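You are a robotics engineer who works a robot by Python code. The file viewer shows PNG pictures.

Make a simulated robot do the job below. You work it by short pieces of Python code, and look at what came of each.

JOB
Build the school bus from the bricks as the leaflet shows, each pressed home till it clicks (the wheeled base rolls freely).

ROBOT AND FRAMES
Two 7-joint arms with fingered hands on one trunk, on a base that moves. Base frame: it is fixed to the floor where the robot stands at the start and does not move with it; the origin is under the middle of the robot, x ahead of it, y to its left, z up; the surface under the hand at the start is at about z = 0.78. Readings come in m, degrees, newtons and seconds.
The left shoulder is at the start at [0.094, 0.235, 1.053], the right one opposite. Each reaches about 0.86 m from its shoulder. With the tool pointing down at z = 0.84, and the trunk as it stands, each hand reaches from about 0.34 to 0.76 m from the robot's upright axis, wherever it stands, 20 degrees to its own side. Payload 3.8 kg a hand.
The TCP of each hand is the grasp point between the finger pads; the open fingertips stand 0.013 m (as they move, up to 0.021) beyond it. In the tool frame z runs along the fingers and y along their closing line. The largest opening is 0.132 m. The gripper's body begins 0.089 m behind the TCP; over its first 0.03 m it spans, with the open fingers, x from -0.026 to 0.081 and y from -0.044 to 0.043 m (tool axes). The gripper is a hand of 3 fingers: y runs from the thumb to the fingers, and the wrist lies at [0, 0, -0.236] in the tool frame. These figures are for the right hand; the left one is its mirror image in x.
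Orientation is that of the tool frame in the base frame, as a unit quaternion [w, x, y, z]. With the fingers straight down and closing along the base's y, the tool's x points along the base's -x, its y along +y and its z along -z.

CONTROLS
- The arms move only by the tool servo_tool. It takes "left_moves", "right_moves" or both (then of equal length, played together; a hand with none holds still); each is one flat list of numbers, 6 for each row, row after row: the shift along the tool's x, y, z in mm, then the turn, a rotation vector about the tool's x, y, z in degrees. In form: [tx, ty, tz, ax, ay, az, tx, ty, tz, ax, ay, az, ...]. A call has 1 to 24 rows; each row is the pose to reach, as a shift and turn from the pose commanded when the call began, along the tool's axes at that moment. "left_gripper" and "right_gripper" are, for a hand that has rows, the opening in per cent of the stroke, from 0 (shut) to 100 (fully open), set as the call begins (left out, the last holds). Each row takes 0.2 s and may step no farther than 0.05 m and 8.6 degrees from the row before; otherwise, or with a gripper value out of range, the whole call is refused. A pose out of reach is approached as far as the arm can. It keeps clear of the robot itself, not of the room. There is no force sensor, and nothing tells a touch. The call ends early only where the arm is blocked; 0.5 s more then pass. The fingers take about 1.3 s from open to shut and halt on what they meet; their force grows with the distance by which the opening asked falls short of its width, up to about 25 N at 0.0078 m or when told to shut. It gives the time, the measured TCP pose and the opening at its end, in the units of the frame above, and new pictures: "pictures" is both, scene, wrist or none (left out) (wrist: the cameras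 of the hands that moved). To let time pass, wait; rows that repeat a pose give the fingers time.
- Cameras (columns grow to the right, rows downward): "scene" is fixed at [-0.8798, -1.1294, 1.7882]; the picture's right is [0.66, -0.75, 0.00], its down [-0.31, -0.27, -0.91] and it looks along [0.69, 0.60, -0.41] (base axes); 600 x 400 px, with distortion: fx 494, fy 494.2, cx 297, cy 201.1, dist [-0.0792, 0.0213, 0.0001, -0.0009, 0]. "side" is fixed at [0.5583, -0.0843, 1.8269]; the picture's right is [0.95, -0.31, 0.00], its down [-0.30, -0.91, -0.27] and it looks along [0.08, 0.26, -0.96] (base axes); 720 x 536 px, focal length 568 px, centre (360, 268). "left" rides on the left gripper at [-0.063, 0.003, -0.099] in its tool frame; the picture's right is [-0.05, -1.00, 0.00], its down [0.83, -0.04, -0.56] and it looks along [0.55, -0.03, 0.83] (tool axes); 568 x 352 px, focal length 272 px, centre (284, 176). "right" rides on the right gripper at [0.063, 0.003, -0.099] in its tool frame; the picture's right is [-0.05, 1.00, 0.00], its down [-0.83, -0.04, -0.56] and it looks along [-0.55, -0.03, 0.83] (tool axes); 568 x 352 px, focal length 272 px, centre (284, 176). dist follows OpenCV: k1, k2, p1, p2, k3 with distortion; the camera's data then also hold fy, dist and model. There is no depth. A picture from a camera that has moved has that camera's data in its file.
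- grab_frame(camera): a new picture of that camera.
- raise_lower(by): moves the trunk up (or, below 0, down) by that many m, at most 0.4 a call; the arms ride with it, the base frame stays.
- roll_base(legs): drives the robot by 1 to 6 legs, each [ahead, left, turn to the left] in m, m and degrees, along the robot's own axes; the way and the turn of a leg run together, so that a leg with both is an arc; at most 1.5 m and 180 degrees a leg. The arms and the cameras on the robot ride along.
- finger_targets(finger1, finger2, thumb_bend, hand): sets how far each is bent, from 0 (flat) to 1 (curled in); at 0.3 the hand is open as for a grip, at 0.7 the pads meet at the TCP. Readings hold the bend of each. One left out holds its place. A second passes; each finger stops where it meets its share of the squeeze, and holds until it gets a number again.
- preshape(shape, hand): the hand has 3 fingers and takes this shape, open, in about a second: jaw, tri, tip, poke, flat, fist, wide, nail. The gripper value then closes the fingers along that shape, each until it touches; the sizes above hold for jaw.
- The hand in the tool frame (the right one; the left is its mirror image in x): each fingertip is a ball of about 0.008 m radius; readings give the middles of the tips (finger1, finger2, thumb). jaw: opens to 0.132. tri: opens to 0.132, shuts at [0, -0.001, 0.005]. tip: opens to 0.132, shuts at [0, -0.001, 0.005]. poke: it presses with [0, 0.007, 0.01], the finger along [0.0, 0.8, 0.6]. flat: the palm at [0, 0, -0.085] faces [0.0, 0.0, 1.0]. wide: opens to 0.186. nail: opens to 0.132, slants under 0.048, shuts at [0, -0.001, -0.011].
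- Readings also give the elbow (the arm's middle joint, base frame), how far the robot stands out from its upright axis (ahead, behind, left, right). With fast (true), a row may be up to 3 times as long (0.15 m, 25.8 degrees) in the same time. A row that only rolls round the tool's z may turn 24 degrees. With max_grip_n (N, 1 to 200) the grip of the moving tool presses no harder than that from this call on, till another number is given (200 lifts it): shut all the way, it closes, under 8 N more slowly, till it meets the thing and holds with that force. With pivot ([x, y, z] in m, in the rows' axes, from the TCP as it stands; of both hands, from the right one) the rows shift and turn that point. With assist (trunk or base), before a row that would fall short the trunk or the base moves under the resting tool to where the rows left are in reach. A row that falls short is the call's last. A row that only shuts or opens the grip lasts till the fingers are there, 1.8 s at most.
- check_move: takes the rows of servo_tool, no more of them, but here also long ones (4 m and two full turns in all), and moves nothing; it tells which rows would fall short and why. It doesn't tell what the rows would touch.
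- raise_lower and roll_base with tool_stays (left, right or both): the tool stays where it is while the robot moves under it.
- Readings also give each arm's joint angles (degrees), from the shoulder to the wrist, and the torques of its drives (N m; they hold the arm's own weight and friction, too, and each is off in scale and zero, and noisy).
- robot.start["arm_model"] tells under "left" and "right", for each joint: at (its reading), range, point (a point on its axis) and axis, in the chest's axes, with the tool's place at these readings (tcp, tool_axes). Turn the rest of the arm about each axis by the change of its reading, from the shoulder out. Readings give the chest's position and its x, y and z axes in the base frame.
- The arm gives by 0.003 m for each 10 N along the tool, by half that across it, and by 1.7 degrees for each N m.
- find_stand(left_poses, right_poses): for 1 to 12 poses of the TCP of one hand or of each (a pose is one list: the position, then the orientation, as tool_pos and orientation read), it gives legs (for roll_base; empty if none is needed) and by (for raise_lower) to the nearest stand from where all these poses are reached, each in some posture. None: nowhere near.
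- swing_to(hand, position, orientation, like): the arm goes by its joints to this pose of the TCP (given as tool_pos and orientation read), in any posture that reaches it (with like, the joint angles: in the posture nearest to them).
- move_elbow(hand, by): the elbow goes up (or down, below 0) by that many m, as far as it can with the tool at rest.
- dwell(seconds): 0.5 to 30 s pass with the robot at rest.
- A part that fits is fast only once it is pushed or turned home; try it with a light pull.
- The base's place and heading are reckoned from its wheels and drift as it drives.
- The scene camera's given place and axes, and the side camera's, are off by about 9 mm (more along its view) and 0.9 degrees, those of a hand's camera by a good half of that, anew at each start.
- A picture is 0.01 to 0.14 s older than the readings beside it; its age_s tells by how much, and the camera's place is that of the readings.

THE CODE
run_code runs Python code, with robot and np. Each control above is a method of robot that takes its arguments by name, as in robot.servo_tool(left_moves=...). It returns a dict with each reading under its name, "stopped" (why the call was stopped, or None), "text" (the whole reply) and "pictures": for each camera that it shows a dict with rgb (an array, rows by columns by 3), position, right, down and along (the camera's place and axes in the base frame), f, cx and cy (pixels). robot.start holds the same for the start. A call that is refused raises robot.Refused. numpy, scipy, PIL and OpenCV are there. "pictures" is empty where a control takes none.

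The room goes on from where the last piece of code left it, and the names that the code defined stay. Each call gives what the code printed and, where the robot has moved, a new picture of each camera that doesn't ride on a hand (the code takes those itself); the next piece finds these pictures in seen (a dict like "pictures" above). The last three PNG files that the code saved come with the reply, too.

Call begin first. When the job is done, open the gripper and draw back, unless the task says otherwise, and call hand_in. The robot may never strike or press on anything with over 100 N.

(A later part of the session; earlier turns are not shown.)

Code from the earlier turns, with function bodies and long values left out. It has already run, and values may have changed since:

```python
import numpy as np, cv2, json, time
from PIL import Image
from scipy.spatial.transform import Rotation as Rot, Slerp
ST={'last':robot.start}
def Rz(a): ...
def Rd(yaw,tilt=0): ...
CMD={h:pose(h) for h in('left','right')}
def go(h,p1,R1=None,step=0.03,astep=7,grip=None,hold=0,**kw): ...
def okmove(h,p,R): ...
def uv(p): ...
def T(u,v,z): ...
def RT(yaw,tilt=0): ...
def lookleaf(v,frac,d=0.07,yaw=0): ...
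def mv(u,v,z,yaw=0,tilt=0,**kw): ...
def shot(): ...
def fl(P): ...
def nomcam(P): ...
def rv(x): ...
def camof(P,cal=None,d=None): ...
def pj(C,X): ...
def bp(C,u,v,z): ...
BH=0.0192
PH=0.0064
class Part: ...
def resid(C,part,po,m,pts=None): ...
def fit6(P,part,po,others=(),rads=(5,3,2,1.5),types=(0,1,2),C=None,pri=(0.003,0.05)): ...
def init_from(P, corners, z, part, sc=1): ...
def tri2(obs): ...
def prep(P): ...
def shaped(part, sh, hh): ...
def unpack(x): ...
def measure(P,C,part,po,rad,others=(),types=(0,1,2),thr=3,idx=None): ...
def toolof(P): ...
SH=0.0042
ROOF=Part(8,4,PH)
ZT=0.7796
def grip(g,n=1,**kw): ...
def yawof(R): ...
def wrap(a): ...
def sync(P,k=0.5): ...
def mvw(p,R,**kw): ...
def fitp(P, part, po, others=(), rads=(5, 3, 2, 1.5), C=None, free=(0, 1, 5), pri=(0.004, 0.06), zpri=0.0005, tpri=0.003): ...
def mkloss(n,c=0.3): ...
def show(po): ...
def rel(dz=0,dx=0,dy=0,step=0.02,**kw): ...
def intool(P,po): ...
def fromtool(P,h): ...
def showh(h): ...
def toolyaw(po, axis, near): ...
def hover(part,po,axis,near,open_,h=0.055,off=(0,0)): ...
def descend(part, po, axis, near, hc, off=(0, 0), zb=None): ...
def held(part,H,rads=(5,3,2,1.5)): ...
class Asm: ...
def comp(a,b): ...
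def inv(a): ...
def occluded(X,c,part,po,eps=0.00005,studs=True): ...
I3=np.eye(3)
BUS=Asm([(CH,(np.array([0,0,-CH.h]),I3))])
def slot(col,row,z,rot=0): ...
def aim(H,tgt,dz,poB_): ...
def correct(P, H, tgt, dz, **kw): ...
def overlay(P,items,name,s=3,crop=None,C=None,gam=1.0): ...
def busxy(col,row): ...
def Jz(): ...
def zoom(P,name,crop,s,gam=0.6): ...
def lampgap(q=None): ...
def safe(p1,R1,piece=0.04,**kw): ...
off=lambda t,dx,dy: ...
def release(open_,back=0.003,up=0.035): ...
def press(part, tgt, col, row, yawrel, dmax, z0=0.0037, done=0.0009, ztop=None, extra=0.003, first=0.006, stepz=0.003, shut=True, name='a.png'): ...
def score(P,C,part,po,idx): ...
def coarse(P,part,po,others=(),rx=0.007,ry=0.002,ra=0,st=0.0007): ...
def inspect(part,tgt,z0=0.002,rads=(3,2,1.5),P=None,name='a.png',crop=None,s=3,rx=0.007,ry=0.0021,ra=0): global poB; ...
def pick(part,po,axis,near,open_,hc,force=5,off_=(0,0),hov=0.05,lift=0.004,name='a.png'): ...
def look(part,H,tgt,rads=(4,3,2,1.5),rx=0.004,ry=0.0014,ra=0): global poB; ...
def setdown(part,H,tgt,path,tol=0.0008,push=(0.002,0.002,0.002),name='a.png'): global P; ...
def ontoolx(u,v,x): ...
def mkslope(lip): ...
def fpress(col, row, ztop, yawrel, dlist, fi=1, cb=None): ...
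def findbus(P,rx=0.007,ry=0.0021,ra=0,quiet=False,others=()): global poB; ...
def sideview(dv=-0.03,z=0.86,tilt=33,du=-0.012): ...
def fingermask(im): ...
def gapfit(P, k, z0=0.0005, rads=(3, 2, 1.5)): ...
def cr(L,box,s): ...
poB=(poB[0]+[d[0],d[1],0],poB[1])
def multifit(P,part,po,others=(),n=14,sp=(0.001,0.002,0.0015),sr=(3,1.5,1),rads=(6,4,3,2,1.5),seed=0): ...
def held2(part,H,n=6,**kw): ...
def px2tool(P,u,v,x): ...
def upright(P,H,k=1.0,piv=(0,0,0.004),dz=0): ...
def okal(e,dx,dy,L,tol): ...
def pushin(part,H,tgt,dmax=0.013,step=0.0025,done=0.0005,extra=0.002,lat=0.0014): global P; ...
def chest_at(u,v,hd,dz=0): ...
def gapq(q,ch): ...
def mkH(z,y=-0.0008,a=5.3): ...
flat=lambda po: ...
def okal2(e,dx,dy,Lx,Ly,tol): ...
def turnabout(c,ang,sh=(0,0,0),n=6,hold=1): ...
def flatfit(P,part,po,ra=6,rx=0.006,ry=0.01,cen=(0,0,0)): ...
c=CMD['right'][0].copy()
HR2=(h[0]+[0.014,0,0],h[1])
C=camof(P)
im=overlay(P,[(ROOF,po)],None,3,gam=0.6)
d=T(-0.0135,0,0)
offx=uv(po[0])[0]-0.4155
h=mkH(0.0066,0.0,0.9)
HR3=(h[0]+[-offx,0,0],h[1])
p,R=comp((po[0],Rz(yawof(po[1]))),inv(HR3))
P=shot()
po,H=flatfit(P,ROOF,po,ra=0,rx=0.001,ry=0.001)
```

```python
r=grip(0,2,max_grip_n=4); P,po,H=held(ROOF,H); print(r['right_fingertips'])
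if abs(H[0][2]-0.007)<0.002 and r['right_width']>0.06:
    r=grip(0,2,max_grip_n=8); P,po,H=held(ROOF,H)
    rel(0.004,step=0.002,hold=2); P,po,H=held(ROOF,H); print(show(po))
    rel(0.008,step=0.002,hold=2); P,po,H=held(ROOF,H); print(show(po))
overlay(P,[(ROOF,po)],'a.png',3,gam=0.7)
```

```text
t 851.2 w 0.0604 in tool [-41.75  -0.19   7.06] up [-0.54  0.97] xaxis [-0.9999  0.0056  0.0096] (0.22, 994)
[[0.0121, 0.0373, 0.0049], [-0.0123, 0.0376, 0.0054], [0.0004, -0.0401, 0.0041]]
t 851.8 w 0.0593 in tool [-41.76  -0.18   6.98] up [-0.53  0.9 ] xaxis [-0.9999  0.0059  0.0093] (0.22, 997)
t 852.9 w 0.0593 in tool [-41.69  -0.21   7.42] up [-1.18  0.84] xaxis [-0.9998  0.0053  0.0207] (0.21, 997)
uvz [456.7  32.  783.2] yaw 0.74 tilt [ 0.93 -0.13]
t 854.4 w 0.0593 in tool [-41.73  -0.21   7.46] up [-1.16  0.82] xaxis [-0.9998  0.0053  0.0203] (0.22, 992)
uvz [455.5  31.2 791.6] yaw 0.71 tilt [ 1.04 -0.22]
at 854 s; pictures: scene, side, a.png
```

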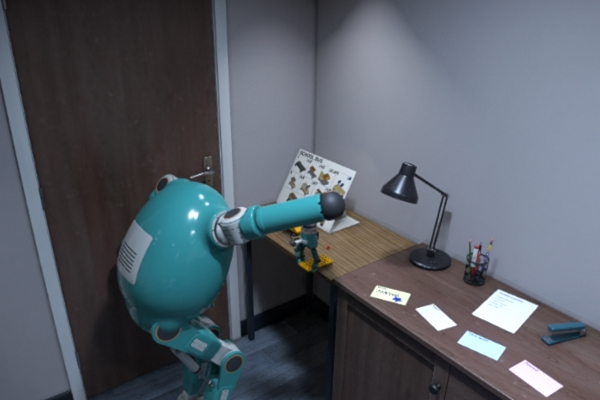

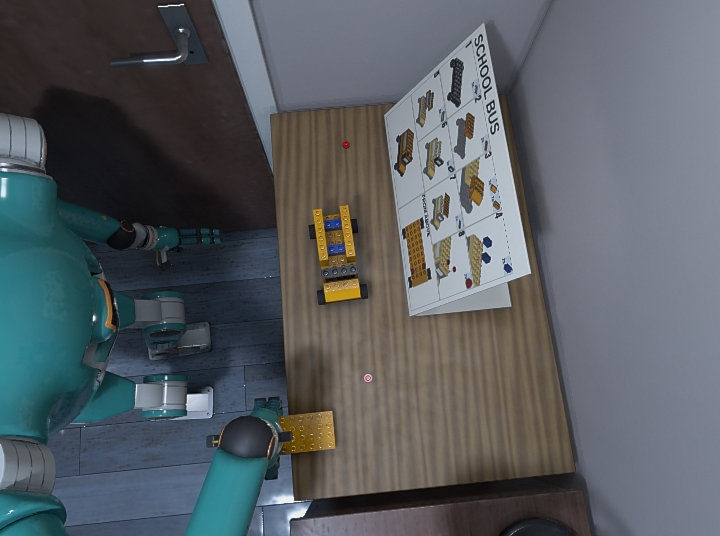

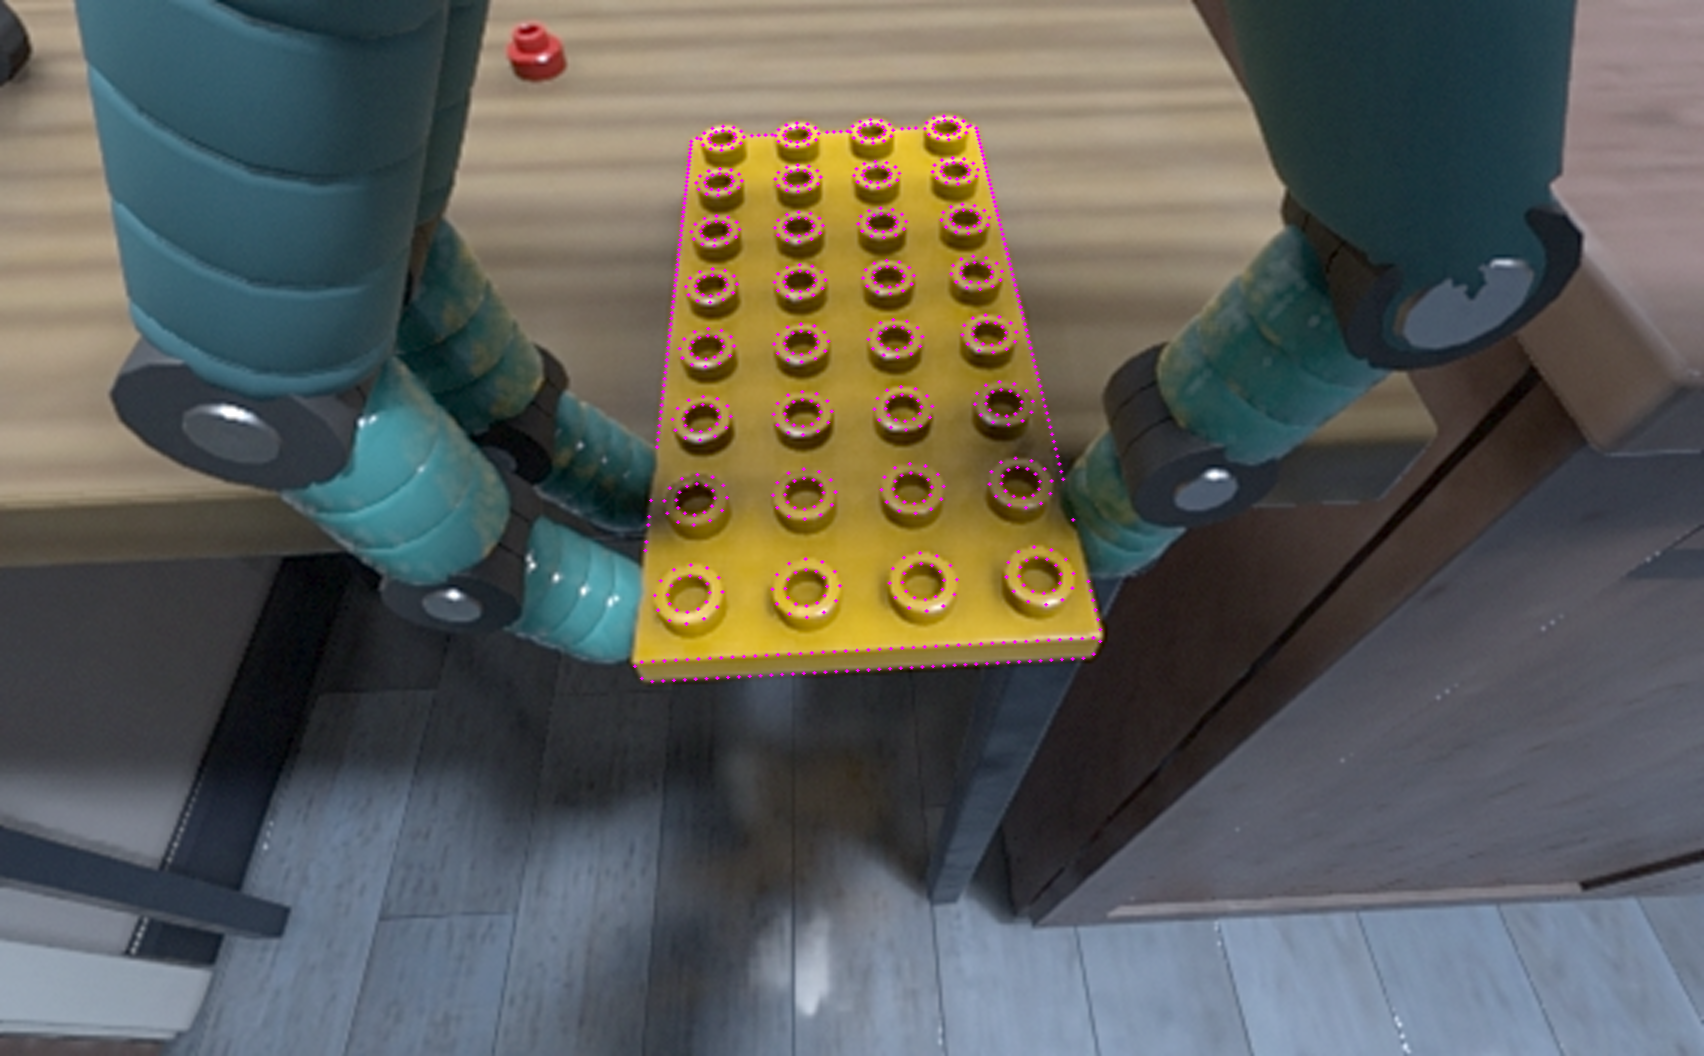

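```python
p,R=CMD['right']; go('right',p+[0,0,0.02],R,step=0.006); go('right',T(0.50,0.06,0.86),R,step=0.012,hold=1); P,po,H=held(ROOF,H)
tgt=slot(3.5,1.5,3*BH,180); p,R2=aim(H,tgt,0.045,poB); print(uv(p),uv(R2[:,0]),okmove('right',p,R2),okmove('right',p-[0,0,0.06],R2))
go('right',T(0.54,0.16,0.92),R2,step=0.012,astep=5,hold=1); P,po,H=held(ROOF,H); print(lampgap(),ST['last']['right_joint angles'])
findbus(P,0.008,0.008,3,others=[(ROOF,po)]); overlay(P,[(ROOF,po),(BUS,poB)],'b.png',2,gam=0.7)
p,R2=aim(H,tgt,0.04,poB); go('right',p,R2,step=0.012,hold=2); P,po,H,e=look(ROOF,H,tgt)
overlay(P,[(ROOF,po),(BUS,poB)],'a.png',3,gam=0.7)
```

```text
t 857.8 w 0.0593 in tool [-42.04  -0.22   7.8 ] up [-1.04  0.84] xaxis [-0.9998  0.0046  0.0182] (0.23, 985)
[0.5529 0.3066 0.9217] [ 0.0377 -0.9991 -0.0182] True True
t 862.2 w 0.0593 in tool [-42.3   -0.25   8.04] up [-1.14  0.83] xaxis [-0.9998  0.0057  0.02  ] (0.26, 982)
0.131 [136.5, 55.8, -95.3, 93.0, 113.4, -81.7, -118.7]
bus uvz [551.5 335.2 811.8] yaw -87.00 tilt [-0.01 -0.01] (0.23, 448)
err mm [ 0.62 -0.5  41.05] rot [-0.06 -0.24 -0.22] (0.21, 988) (0.35, 715) | bus uvz [550.7 335.7 811.2] yaw -87.01 tilt [0.01 0.02] | hand [-42.1  -0.3   8. ] dz 0.3
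at 865 s; pictures: scene, side, b.png, a.png
```

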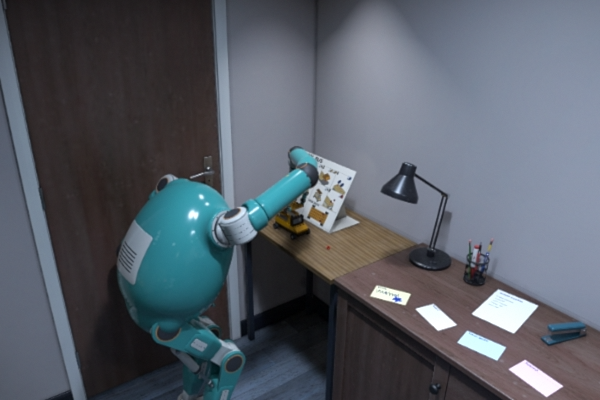

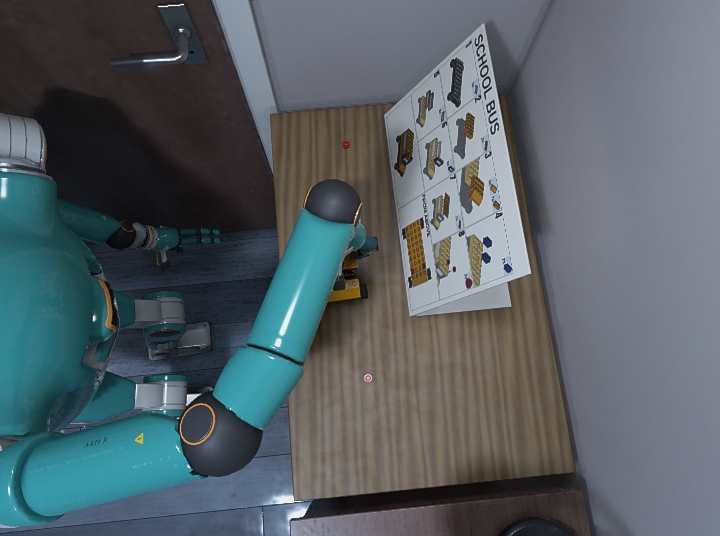

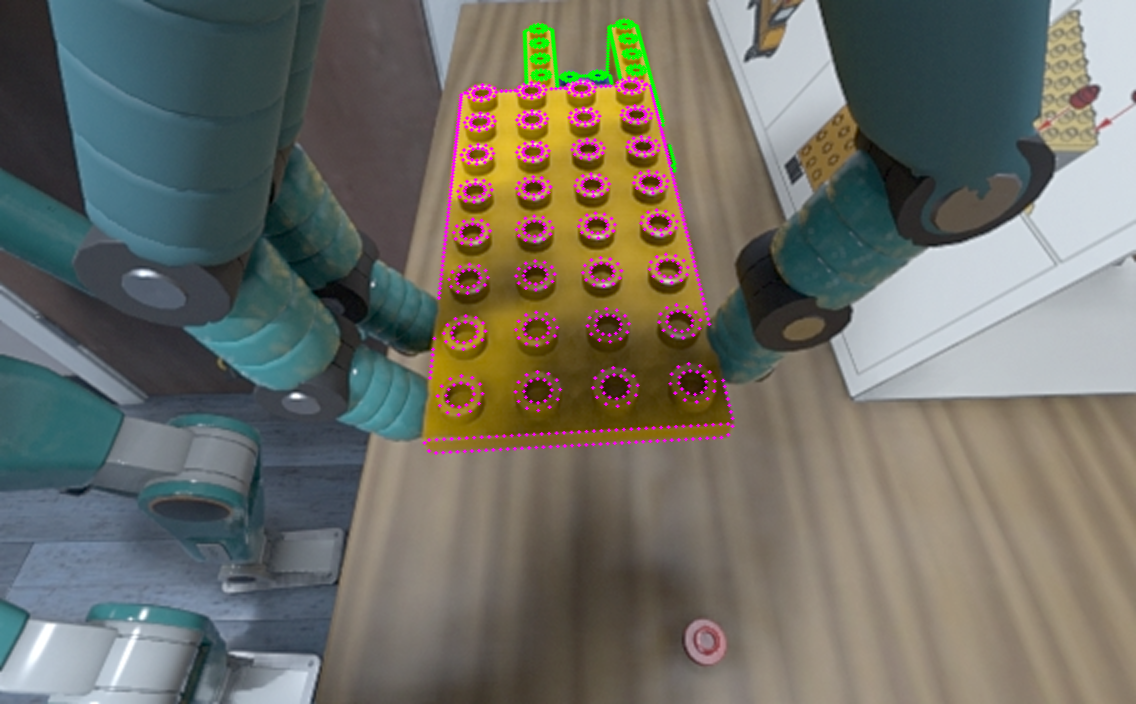

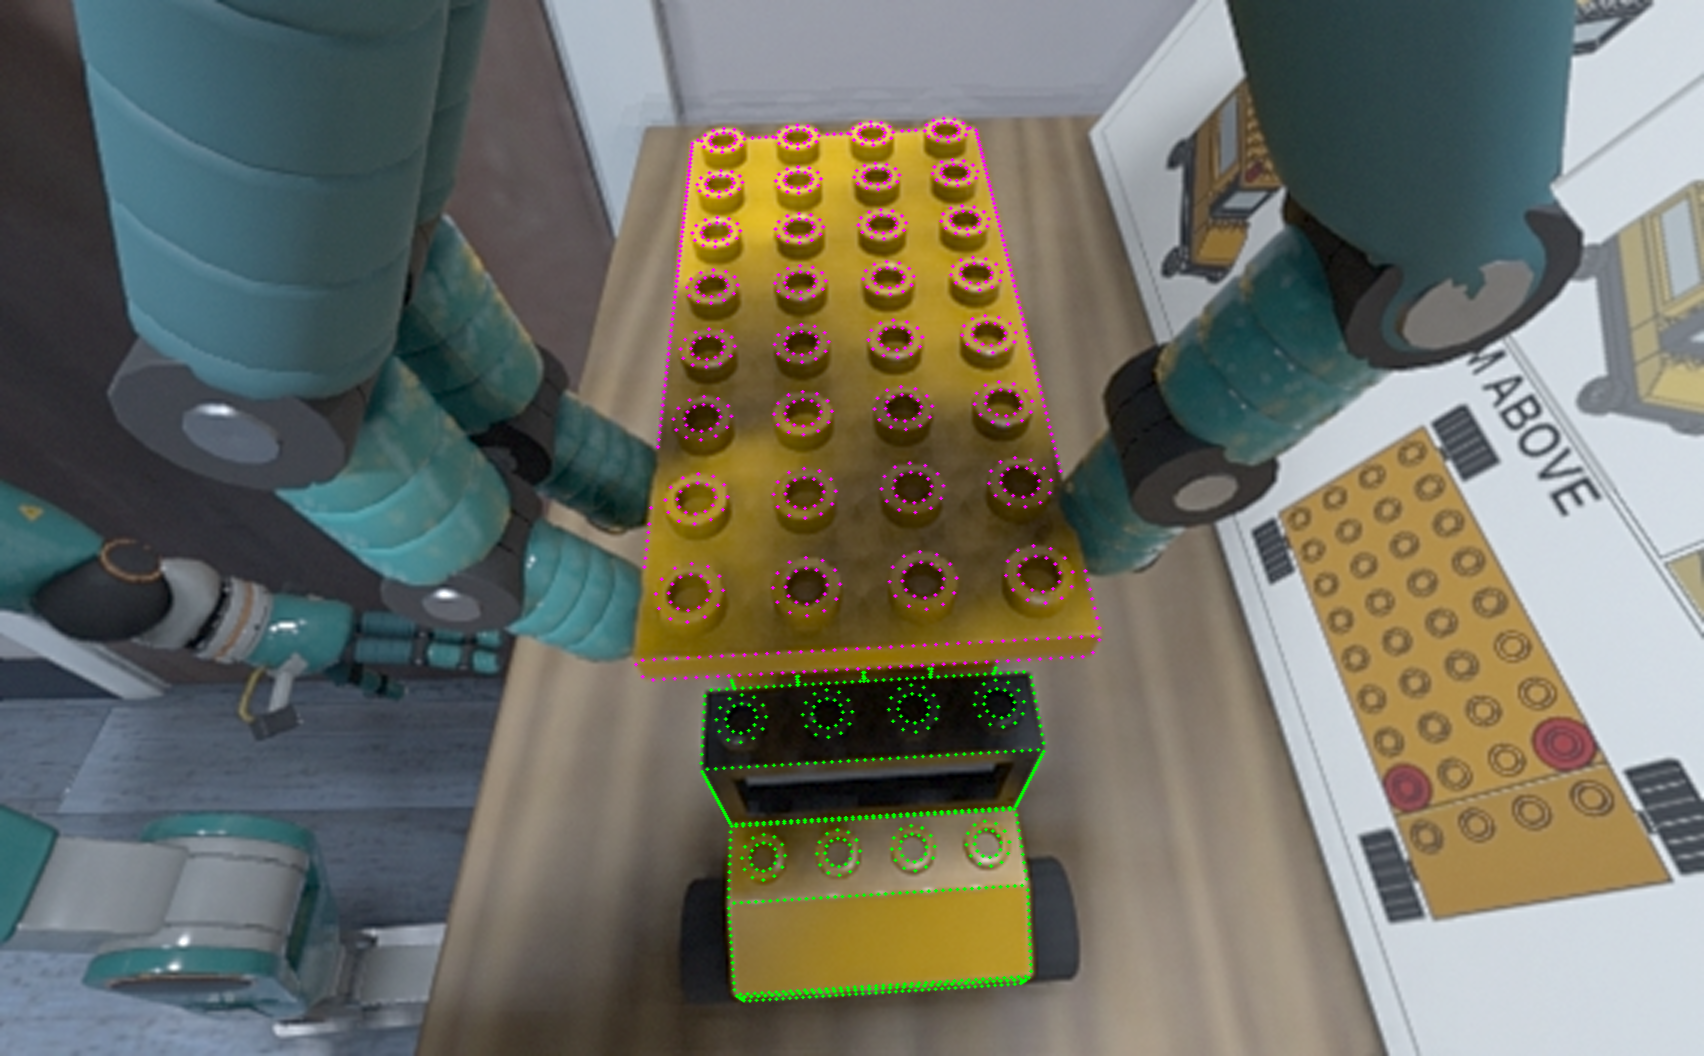

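```python
for dz in (0.018,0.009):
    correct(P,H,tgt,dz); P,po,H,e=look(ROOF,H,tgt,rx=0.002)
for k in range(6):
    correct(P,H,tgt,0.0058); P,po,H,e=look(ROOF,H,tgt,rx=0.002)
    if okal2(e,0,0,0.056,0.024,0.0007): break
if okal2(e,0,0,0.056,0.024,0.0009):
    for d in (0.002,0.0012):
        rel(-d,hold=1); P,po,H,e=look(ROOF,H,tgt,rx=0.002)
overlay(P,[(ROOF,po),(BUS,poB)],'a.png',3,gam=0.7)
```

```text
err mm [ 1.73  0.65 17.93] rot [-0.07 -0.19  0.58] (0.21, 985) (0.37, 557) | bus uvz [551.3 336.8 812.1] yaw -87.34 tilt [-0.    0.08] | hand [-42.   -0.2   7.9] dz 1.3
err mm [-0.19 -0.05  9.15] rot [ 0.3   0.17 -0.04] (0.2, 985) (0.34, 545) | bus uvz [552.1 335.6 811.8] yaw -87.22 tilt [0.01 0.05] | hand [-42.   -0.2   7.9] dz 1.0
err mm [-0.26 -0.56  5.48] rot [-0.56  0.09  0.07] (0.21, 989) (0.32, 545) | bus uvz [552.5 335.5 811.6] yaw -87.32 tilt [0.01 0.04] | hand [-42.   -0.2   7.9] dz 0.4
err mm [-0.12 -0.94  4.04] rot [-0.03  0.05 -0.07] (0.21, 988) (0.34, 543) | bus uvz [551.  334.5 811.8] yaw -87.23 tilt [0.   0.05] | hand [-41.9  -0.3   7.7] dz 1.0
err mm [-0.17 -0.5   3.36] rot [-0.23  0.14  0.38] (0.2, 992) (0.35, 540) | bus uvz [551.  335.1 811.9] yaw -87.55 tilt [0.   0.07] | hand [-42.   -0.3   7.5] dz 1.5
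at 869 s; pictures: scene, side, a.png
```

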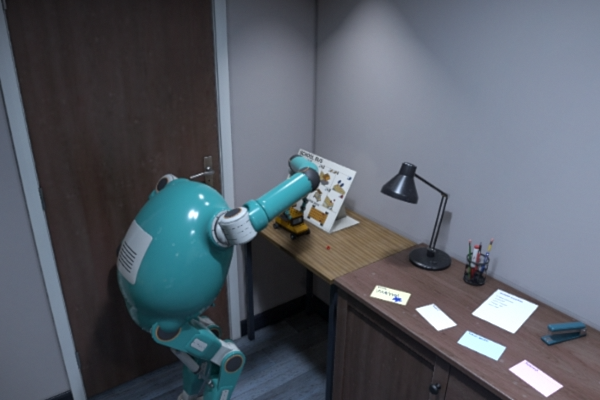

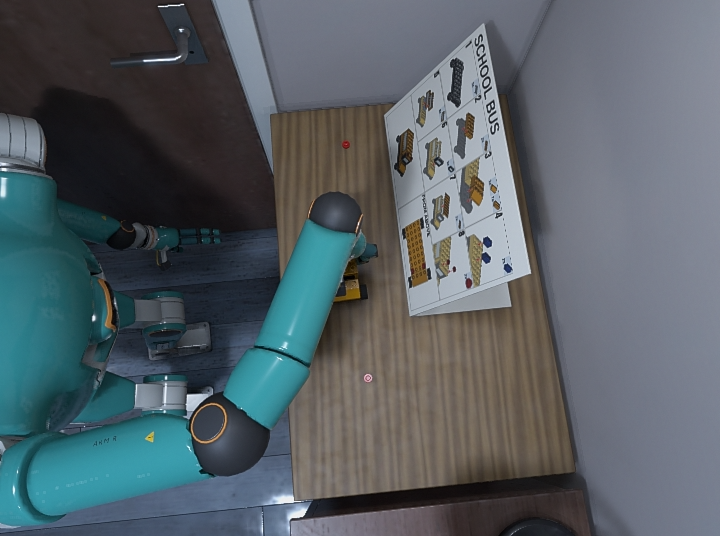

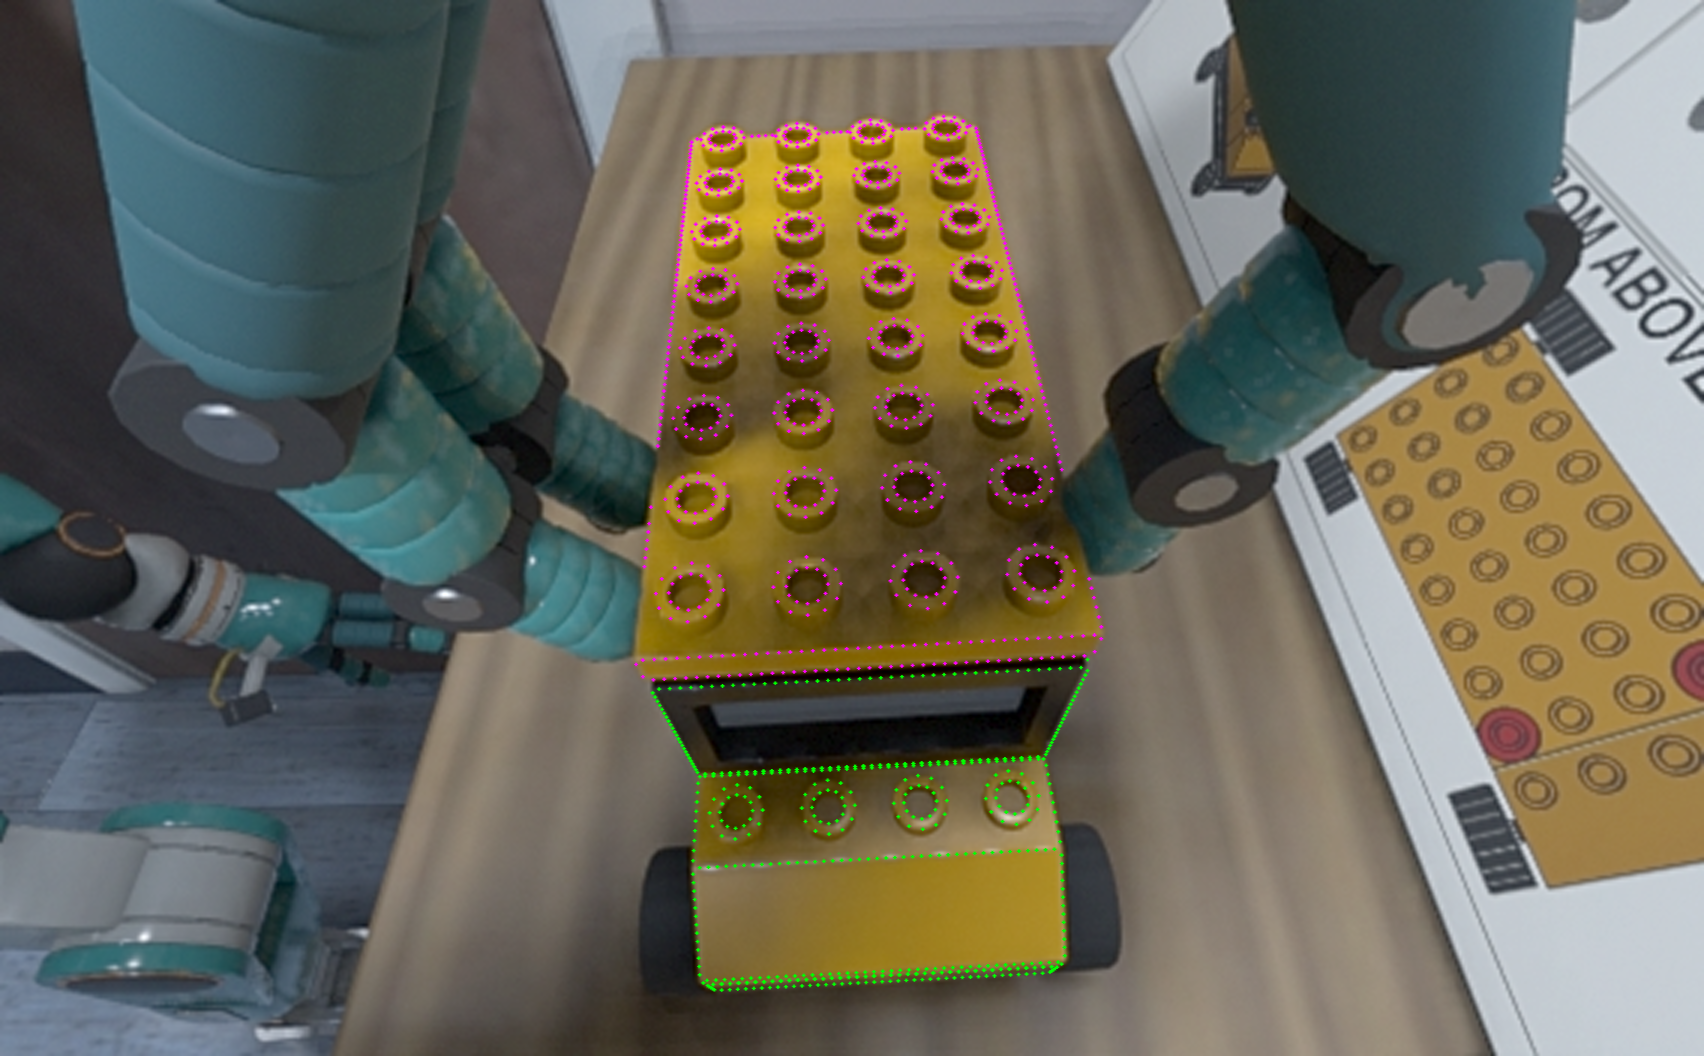

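```python
rel(-0.0012,hold=1); P,po,H,e=look(ROOF,H,tgt,rx=0.002)
rel(0.001,hold=1); grip(57,2); rel(0.03,step=0.008,hold=1); P,po,e=inspect(ROOF,tgt,0.0035,name=None)
b=uv(poB[0]); mv(b[0]-0.02,b[1]+0.01,0.945,0,0,grip=100,astep=8)
mv(b[0]-0.065,b[1]+0.015,0.93,0,15); mv(b[0]-0.065,b[1]+0.015,0.875,0,30,hold=2); P,po,e=inspect(ROOF,tgt,0.0035,name='b.png',crop=(130,60,440,300),s=5)
zoom(P,'a.png',(130,60,440,300),5,0.6)
```

```text
err mm [-0.16 -0.32  3.21] rot [-0.27  0.37  0.35] (0.2, 987) (0.35, 541) | bus uvz [550.3 335.8 811.7] yaw -87.57 tilt [0.01 0.06] | hand [-42.   -0.3   6.8] dz 1.6
seat mm [-0.4  -0.35  2.93] rot [-0.12  0.44  0.27] (0.2, 1018) (0.34, 551) | bus uvz [551.4 335.3 812. ] yaw -87.52 tilt [0.01 0.07] dz 0.6
seat mm [-0.08  0.58  3.41] rot [-0.27  0.36  0.28] (0.28, 913) (0.29, 804) | bus uvz [551.1 335.3 812.3] yaw -87.60 tilt [ 0.07 -0.  ] dz 0.7
at 878 s; pictures: scene, side, b.png, a.png
```

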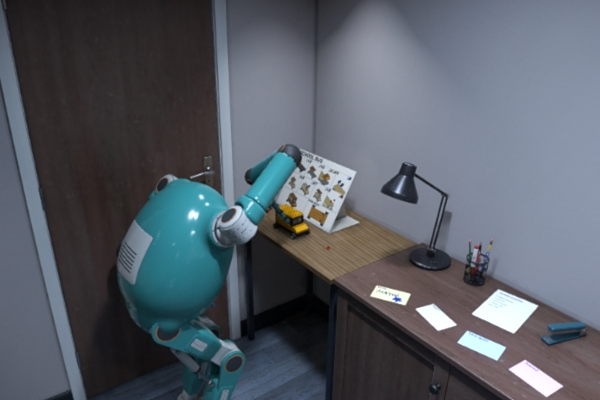

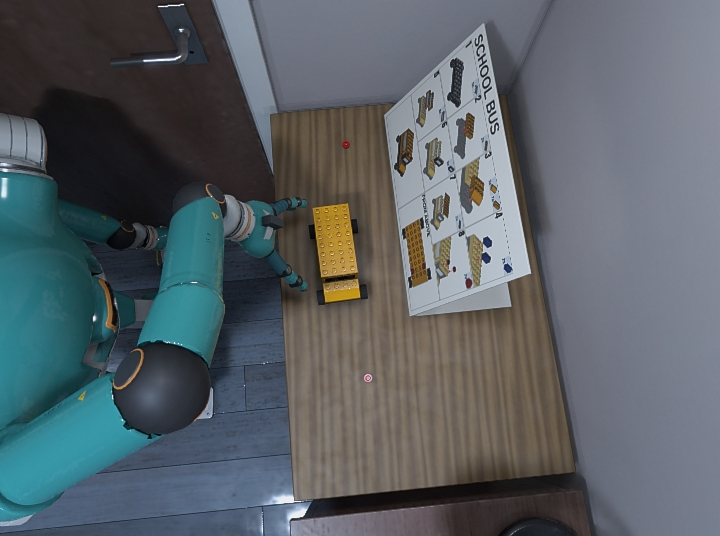

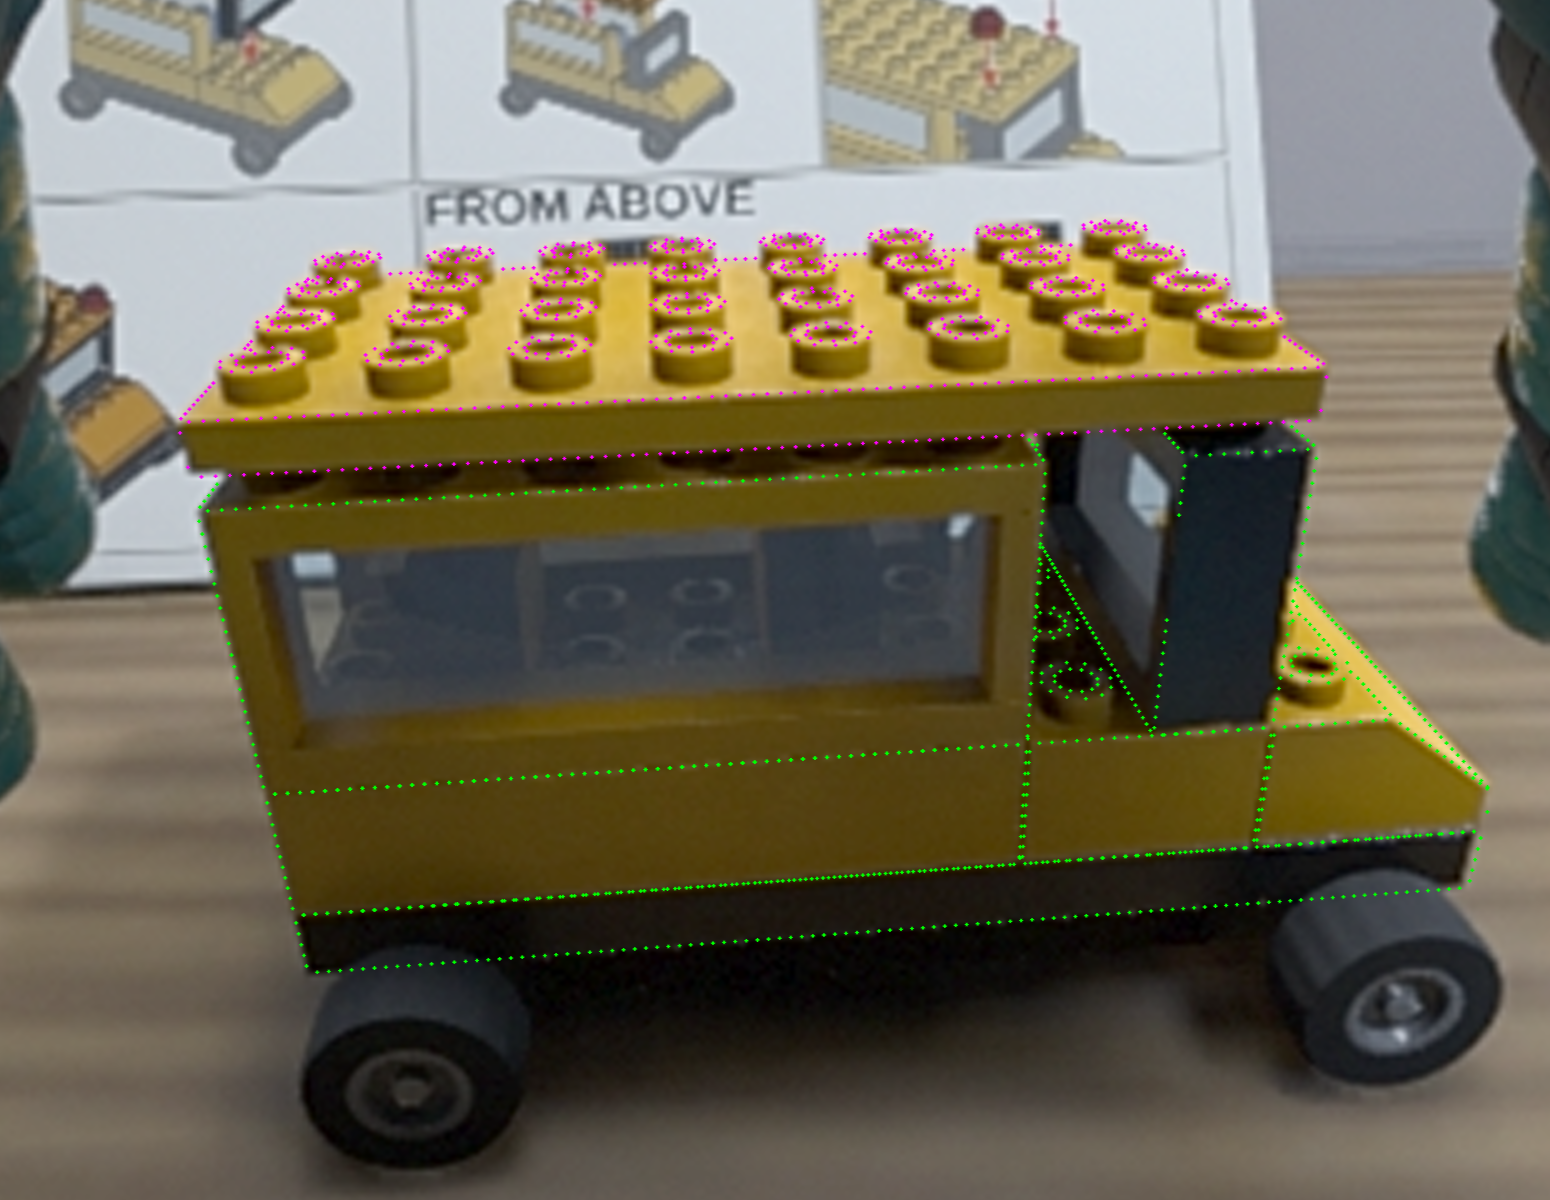

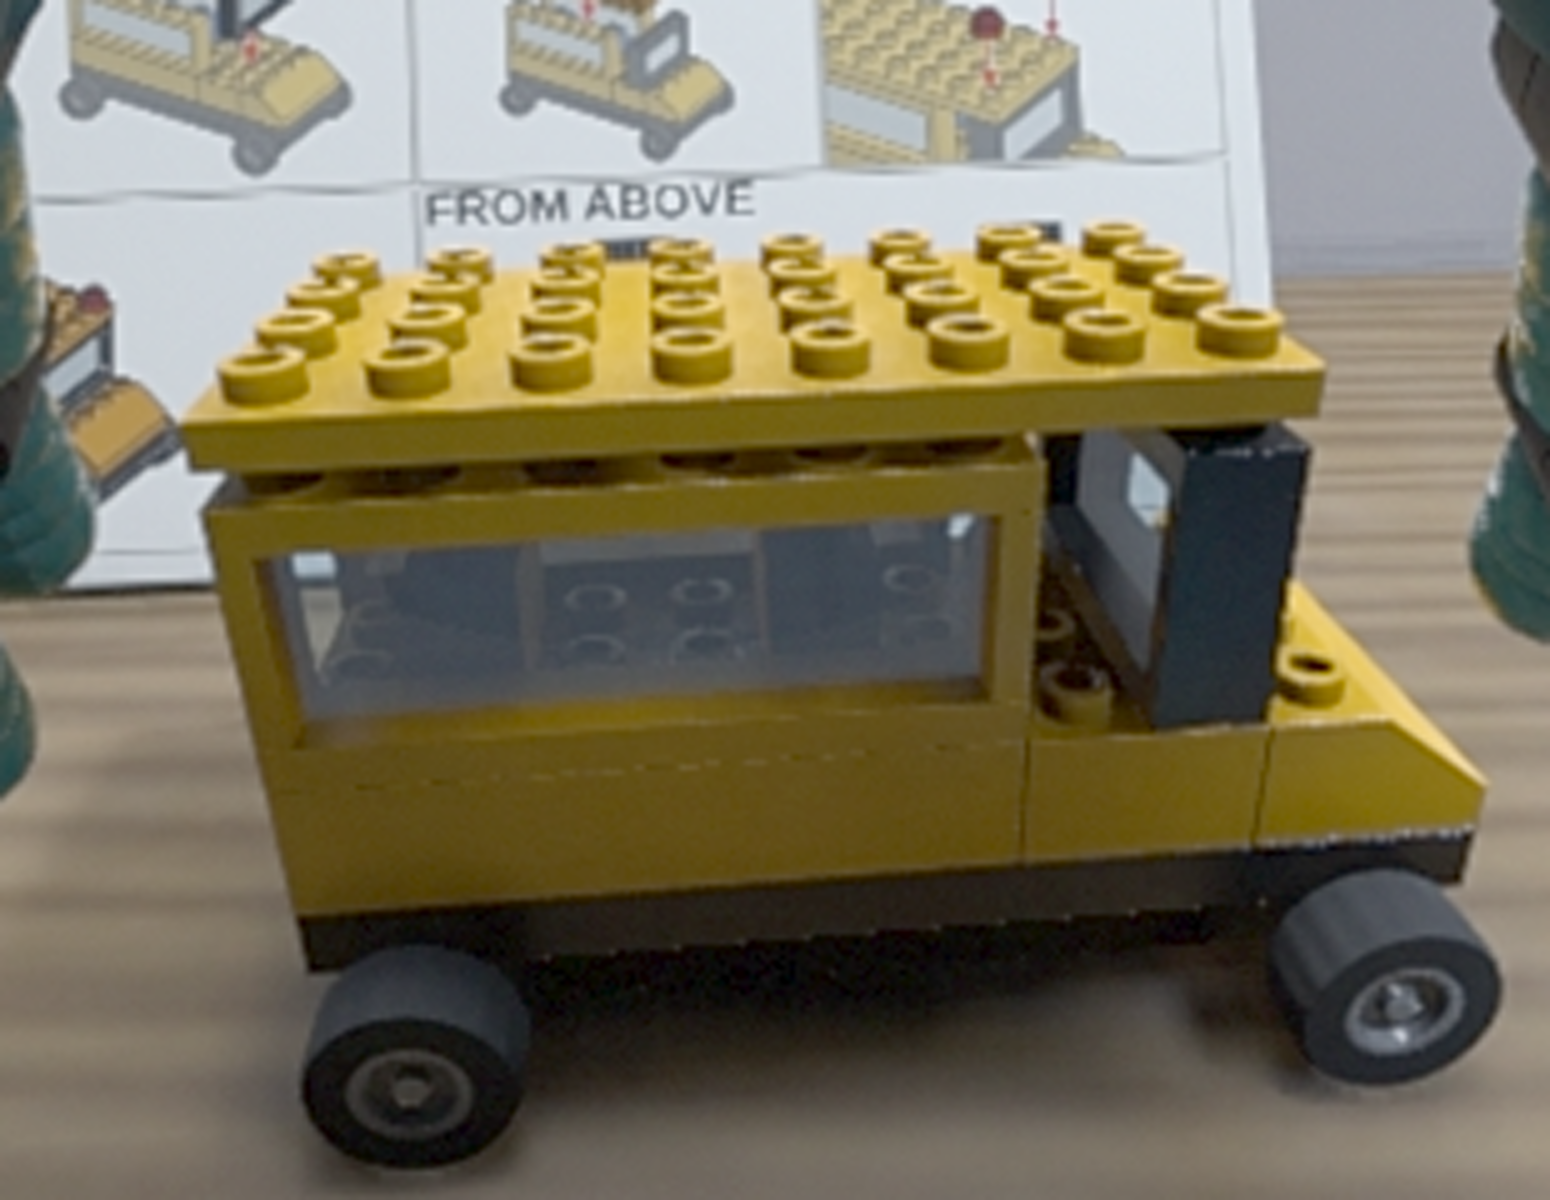

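```python
b=uv(poB[0]); mv(b[0]-0.065,b[1]+0.015,0.935,0,15); mv(b[0]-0.02,b[1],0.94,30,0,grip=0)
P,po,e=press(ROOF,tgt,5,1.5,180,0.017,z0=0.0033,done=0.0004,first=0.005)
```

```text
seat mm [-0.1   0.28  4.47] rot [-0.04  0.35 -0.19] (0.2, 673) (0.44, 365) | bus uvz [550.5 334.9 811.5] yaw -86.91 tilt [-0.    0.07] dz 1.4
seat mm [-0.03  0.25  4.49] rot [-0.26  0.47 -0.22] (0.23, 666) (0.46, 371) | bus uvz [550.7 335.7 811.5] yaw -87.11 tilt [-0.    0.07] dz 8.5
seat mm [-0.14  0.34  3.68] rot [-0.32  0.5  -0.18] (0.23, 666) (0.47, 361) | bus uvz [550.3 336.5 811.2] yaw -86.97 tilt [-0.    0.05] dz 10.1
seat mm [-0.13  0.12  3.8 ] rot [-0.21  0.47 -0.19] (0.22, 663) (0.43, 358) | bus uvz [550.3 335.8 811.2] yaw -87.05 tilt [-0.    0.06] dz 12.7
seat mm [-0.15  0.04  2.17] rot [-1.04  1.93  0.04] (0.24, 638) (0.45, 364) | bus uvz [550.6 336.4 811.2] yaw -87.17 tilt [-0.    0.09] dz 13.3
seat mm [-0.19  0.24  2.45] rot [-1.19  1.89 -0.13] (0.22, 647) (0.51, 369) | bus uvz [549.5 336.9 811.6] yaw -87.08 tilt [-0.    0.09] dz 16.3
seat mm [-0.38  0.52  1.59] rot [-1.03  2.05 -0.26] (0.23, 594) (0.47, 353) | bus uvz [550.  335.1 811.2] yaw -87.14 tilt [-0.    0.06] dz -1.1
at 894 s; pictures: scene, side, a.png
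```

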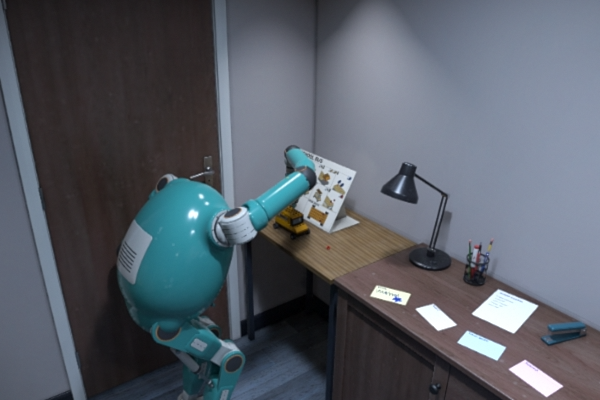

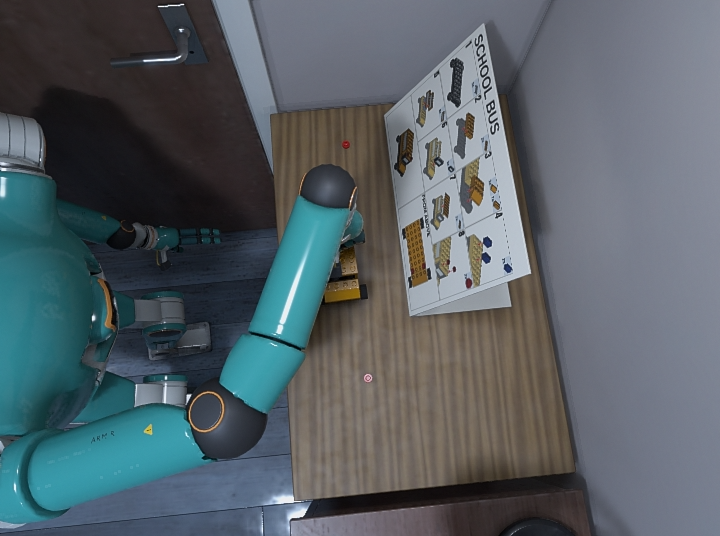

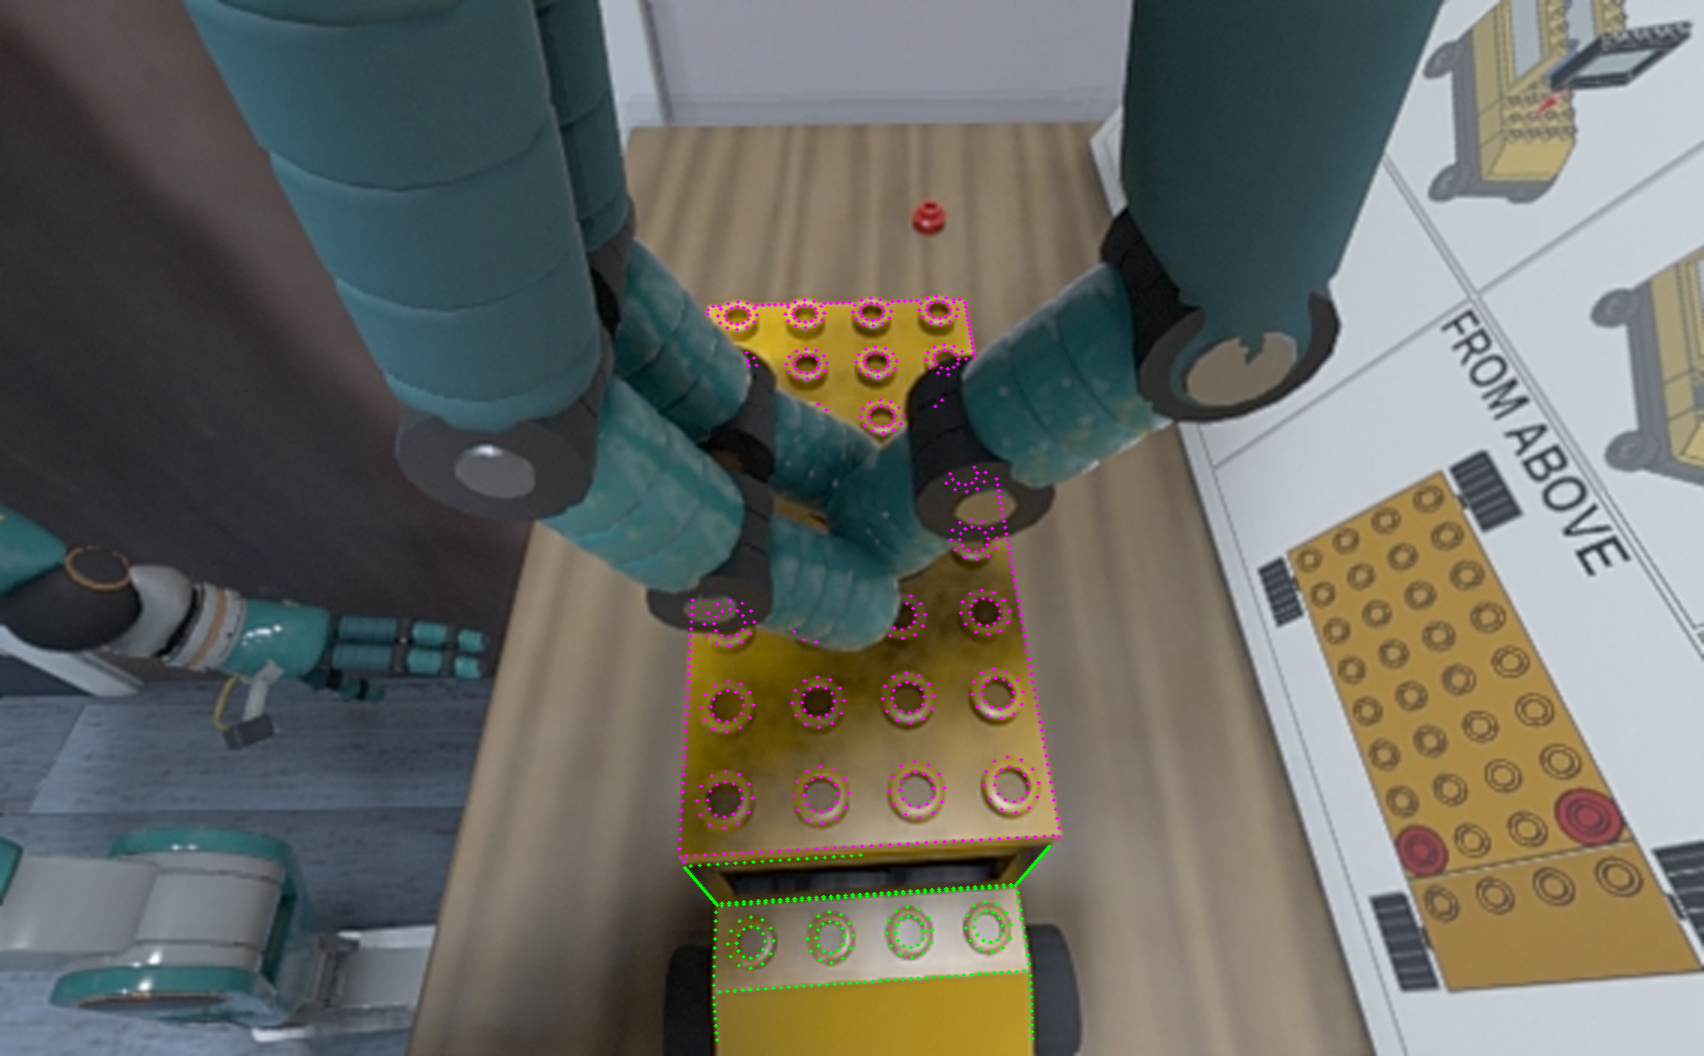

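```python
rel(0.015); p,R=CMD['right']; go('right',p,RT(0),astep=8)
def press2(col,row,yawrel,ztop,dmax,part,tgt,po=None,first=0.006,stepz=0.003,name='a.png',show_=True):
    # ztop: height of the pressed stud tops over the base top; follows the part's pose from step to step
    global poB
    zc=0.8114+ztop+0.0135; c=busxy(col,row); R=Rd(yawof(poB[1])+yawrel)
    mvw([c[0],c[1],max(CMD['right'][0][2],zc+0.016)],R,step=0.03,astep=8); grip(0,1,max_grip_n=8)
    mvw([c[0],c[1],zc+0.005],R,step=0.015,hold=2); P=shot(); sync(P,0.7)
    def tr(P,po):
        global poB
        b0=poB; findbus(P,0.004,0.0014,quiet=True,others=[(part,po)])
        po,q=multifit(P,part,comp(poB,comp(inv(b0),po)),others=[(BUS,poB)],n=3,sp=(0.0007,0.0004,0.001),sr=(0.7,0.7,0.1),rads=(4,3,2,1.5))
        e=comp(inv(comp(poB,(tgt[0],I3))),(po[0],po[1]@tgt[1].T)); d=toolof(P)[0][2]-CMD['right'][0][2]
        print('tcp %.1f give %.1f'%((toolof(P)[0][2]-0.8114-0.0135)*1000,d*1000),'seat',(e[0]*1000).round(2),'rot',Rot.from_matrix(e[1]).as_rotvec(degrees=True).round(2),q,'bus',(uv(poB[0])*1000).round(1)); return po,d
    po,d=tr(P,po); c=busxy(col,row); mvw([c[0],c[1],zc+0.001],R,hold=1); rel(-first,step=0.002)
    for i in range(10):
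        rel(-stepz,step=0.002,hold=2); P=shot(); po,d=tr(P,po)
        if d>dmax-stepz/2: break
    overlay(P,[(part,po),(BUS,poB)],name,3,gam=0.7)
    rel(d+0.004,step=0.005); rel(0.015,hold=1); P=shot(); po,d=tr(P,po); return P,po
P,po=press2(1.75,1.4,0,3*BH+PH+SH+0.0028,0.016,ROOF,tgt,po)
```

```text
tcp 74.8 give -0.4 seat [ 0.29 -0.01  2.3 ] rot [-0.99  1.8   0.03] (0.22, 625, np.float64(32.4)) bus [550.3 335.4 811.5]
tcp 70.1 give 7.1 seat [0.25 0.05 2.02] rot [-1.08  1.65  0.13] (0.23, 630, np.float64(32.9)) bus [551.2 336.1 811.5]
tcp 70.2 give 10.2 seat [0.18 0.1  2.22] rot [-0.89  1.42  0.17] (0.23, 633, np.float64(32.7)) bus [549.9 336.1 812. ]
tcp 69.4 give 12.4 seat [0.21 0.05 1.91] rot [-0.74  1.2   0.06] (0.22, 635, np.float64(32.4)) bus [551.  337.  811.9]
tcp 68.2 give 14.2 seat [0.35 0.07 1.39] rot [-0.61  1.16  0.13] (0.24, 635, np.float64(32.6)) bus [550.7 337.4 811.3]
tcp 66.5 give 15.5 seat [0.31 0.11 0.52] rot [-0.36 -0.28  0.17] (0.23, 627, np.float64(31.8)) bus [550.9 336.  811.4]
tcp 86.3 give 0.8 seat [0.31 0.05 0.07] rot [-0.51 -0.27  0.12] (0.22, 603, np.float64(31.2)) bus [550.2 334.9 811.4]
at 909 s; pictures: scene, side, a.png
```

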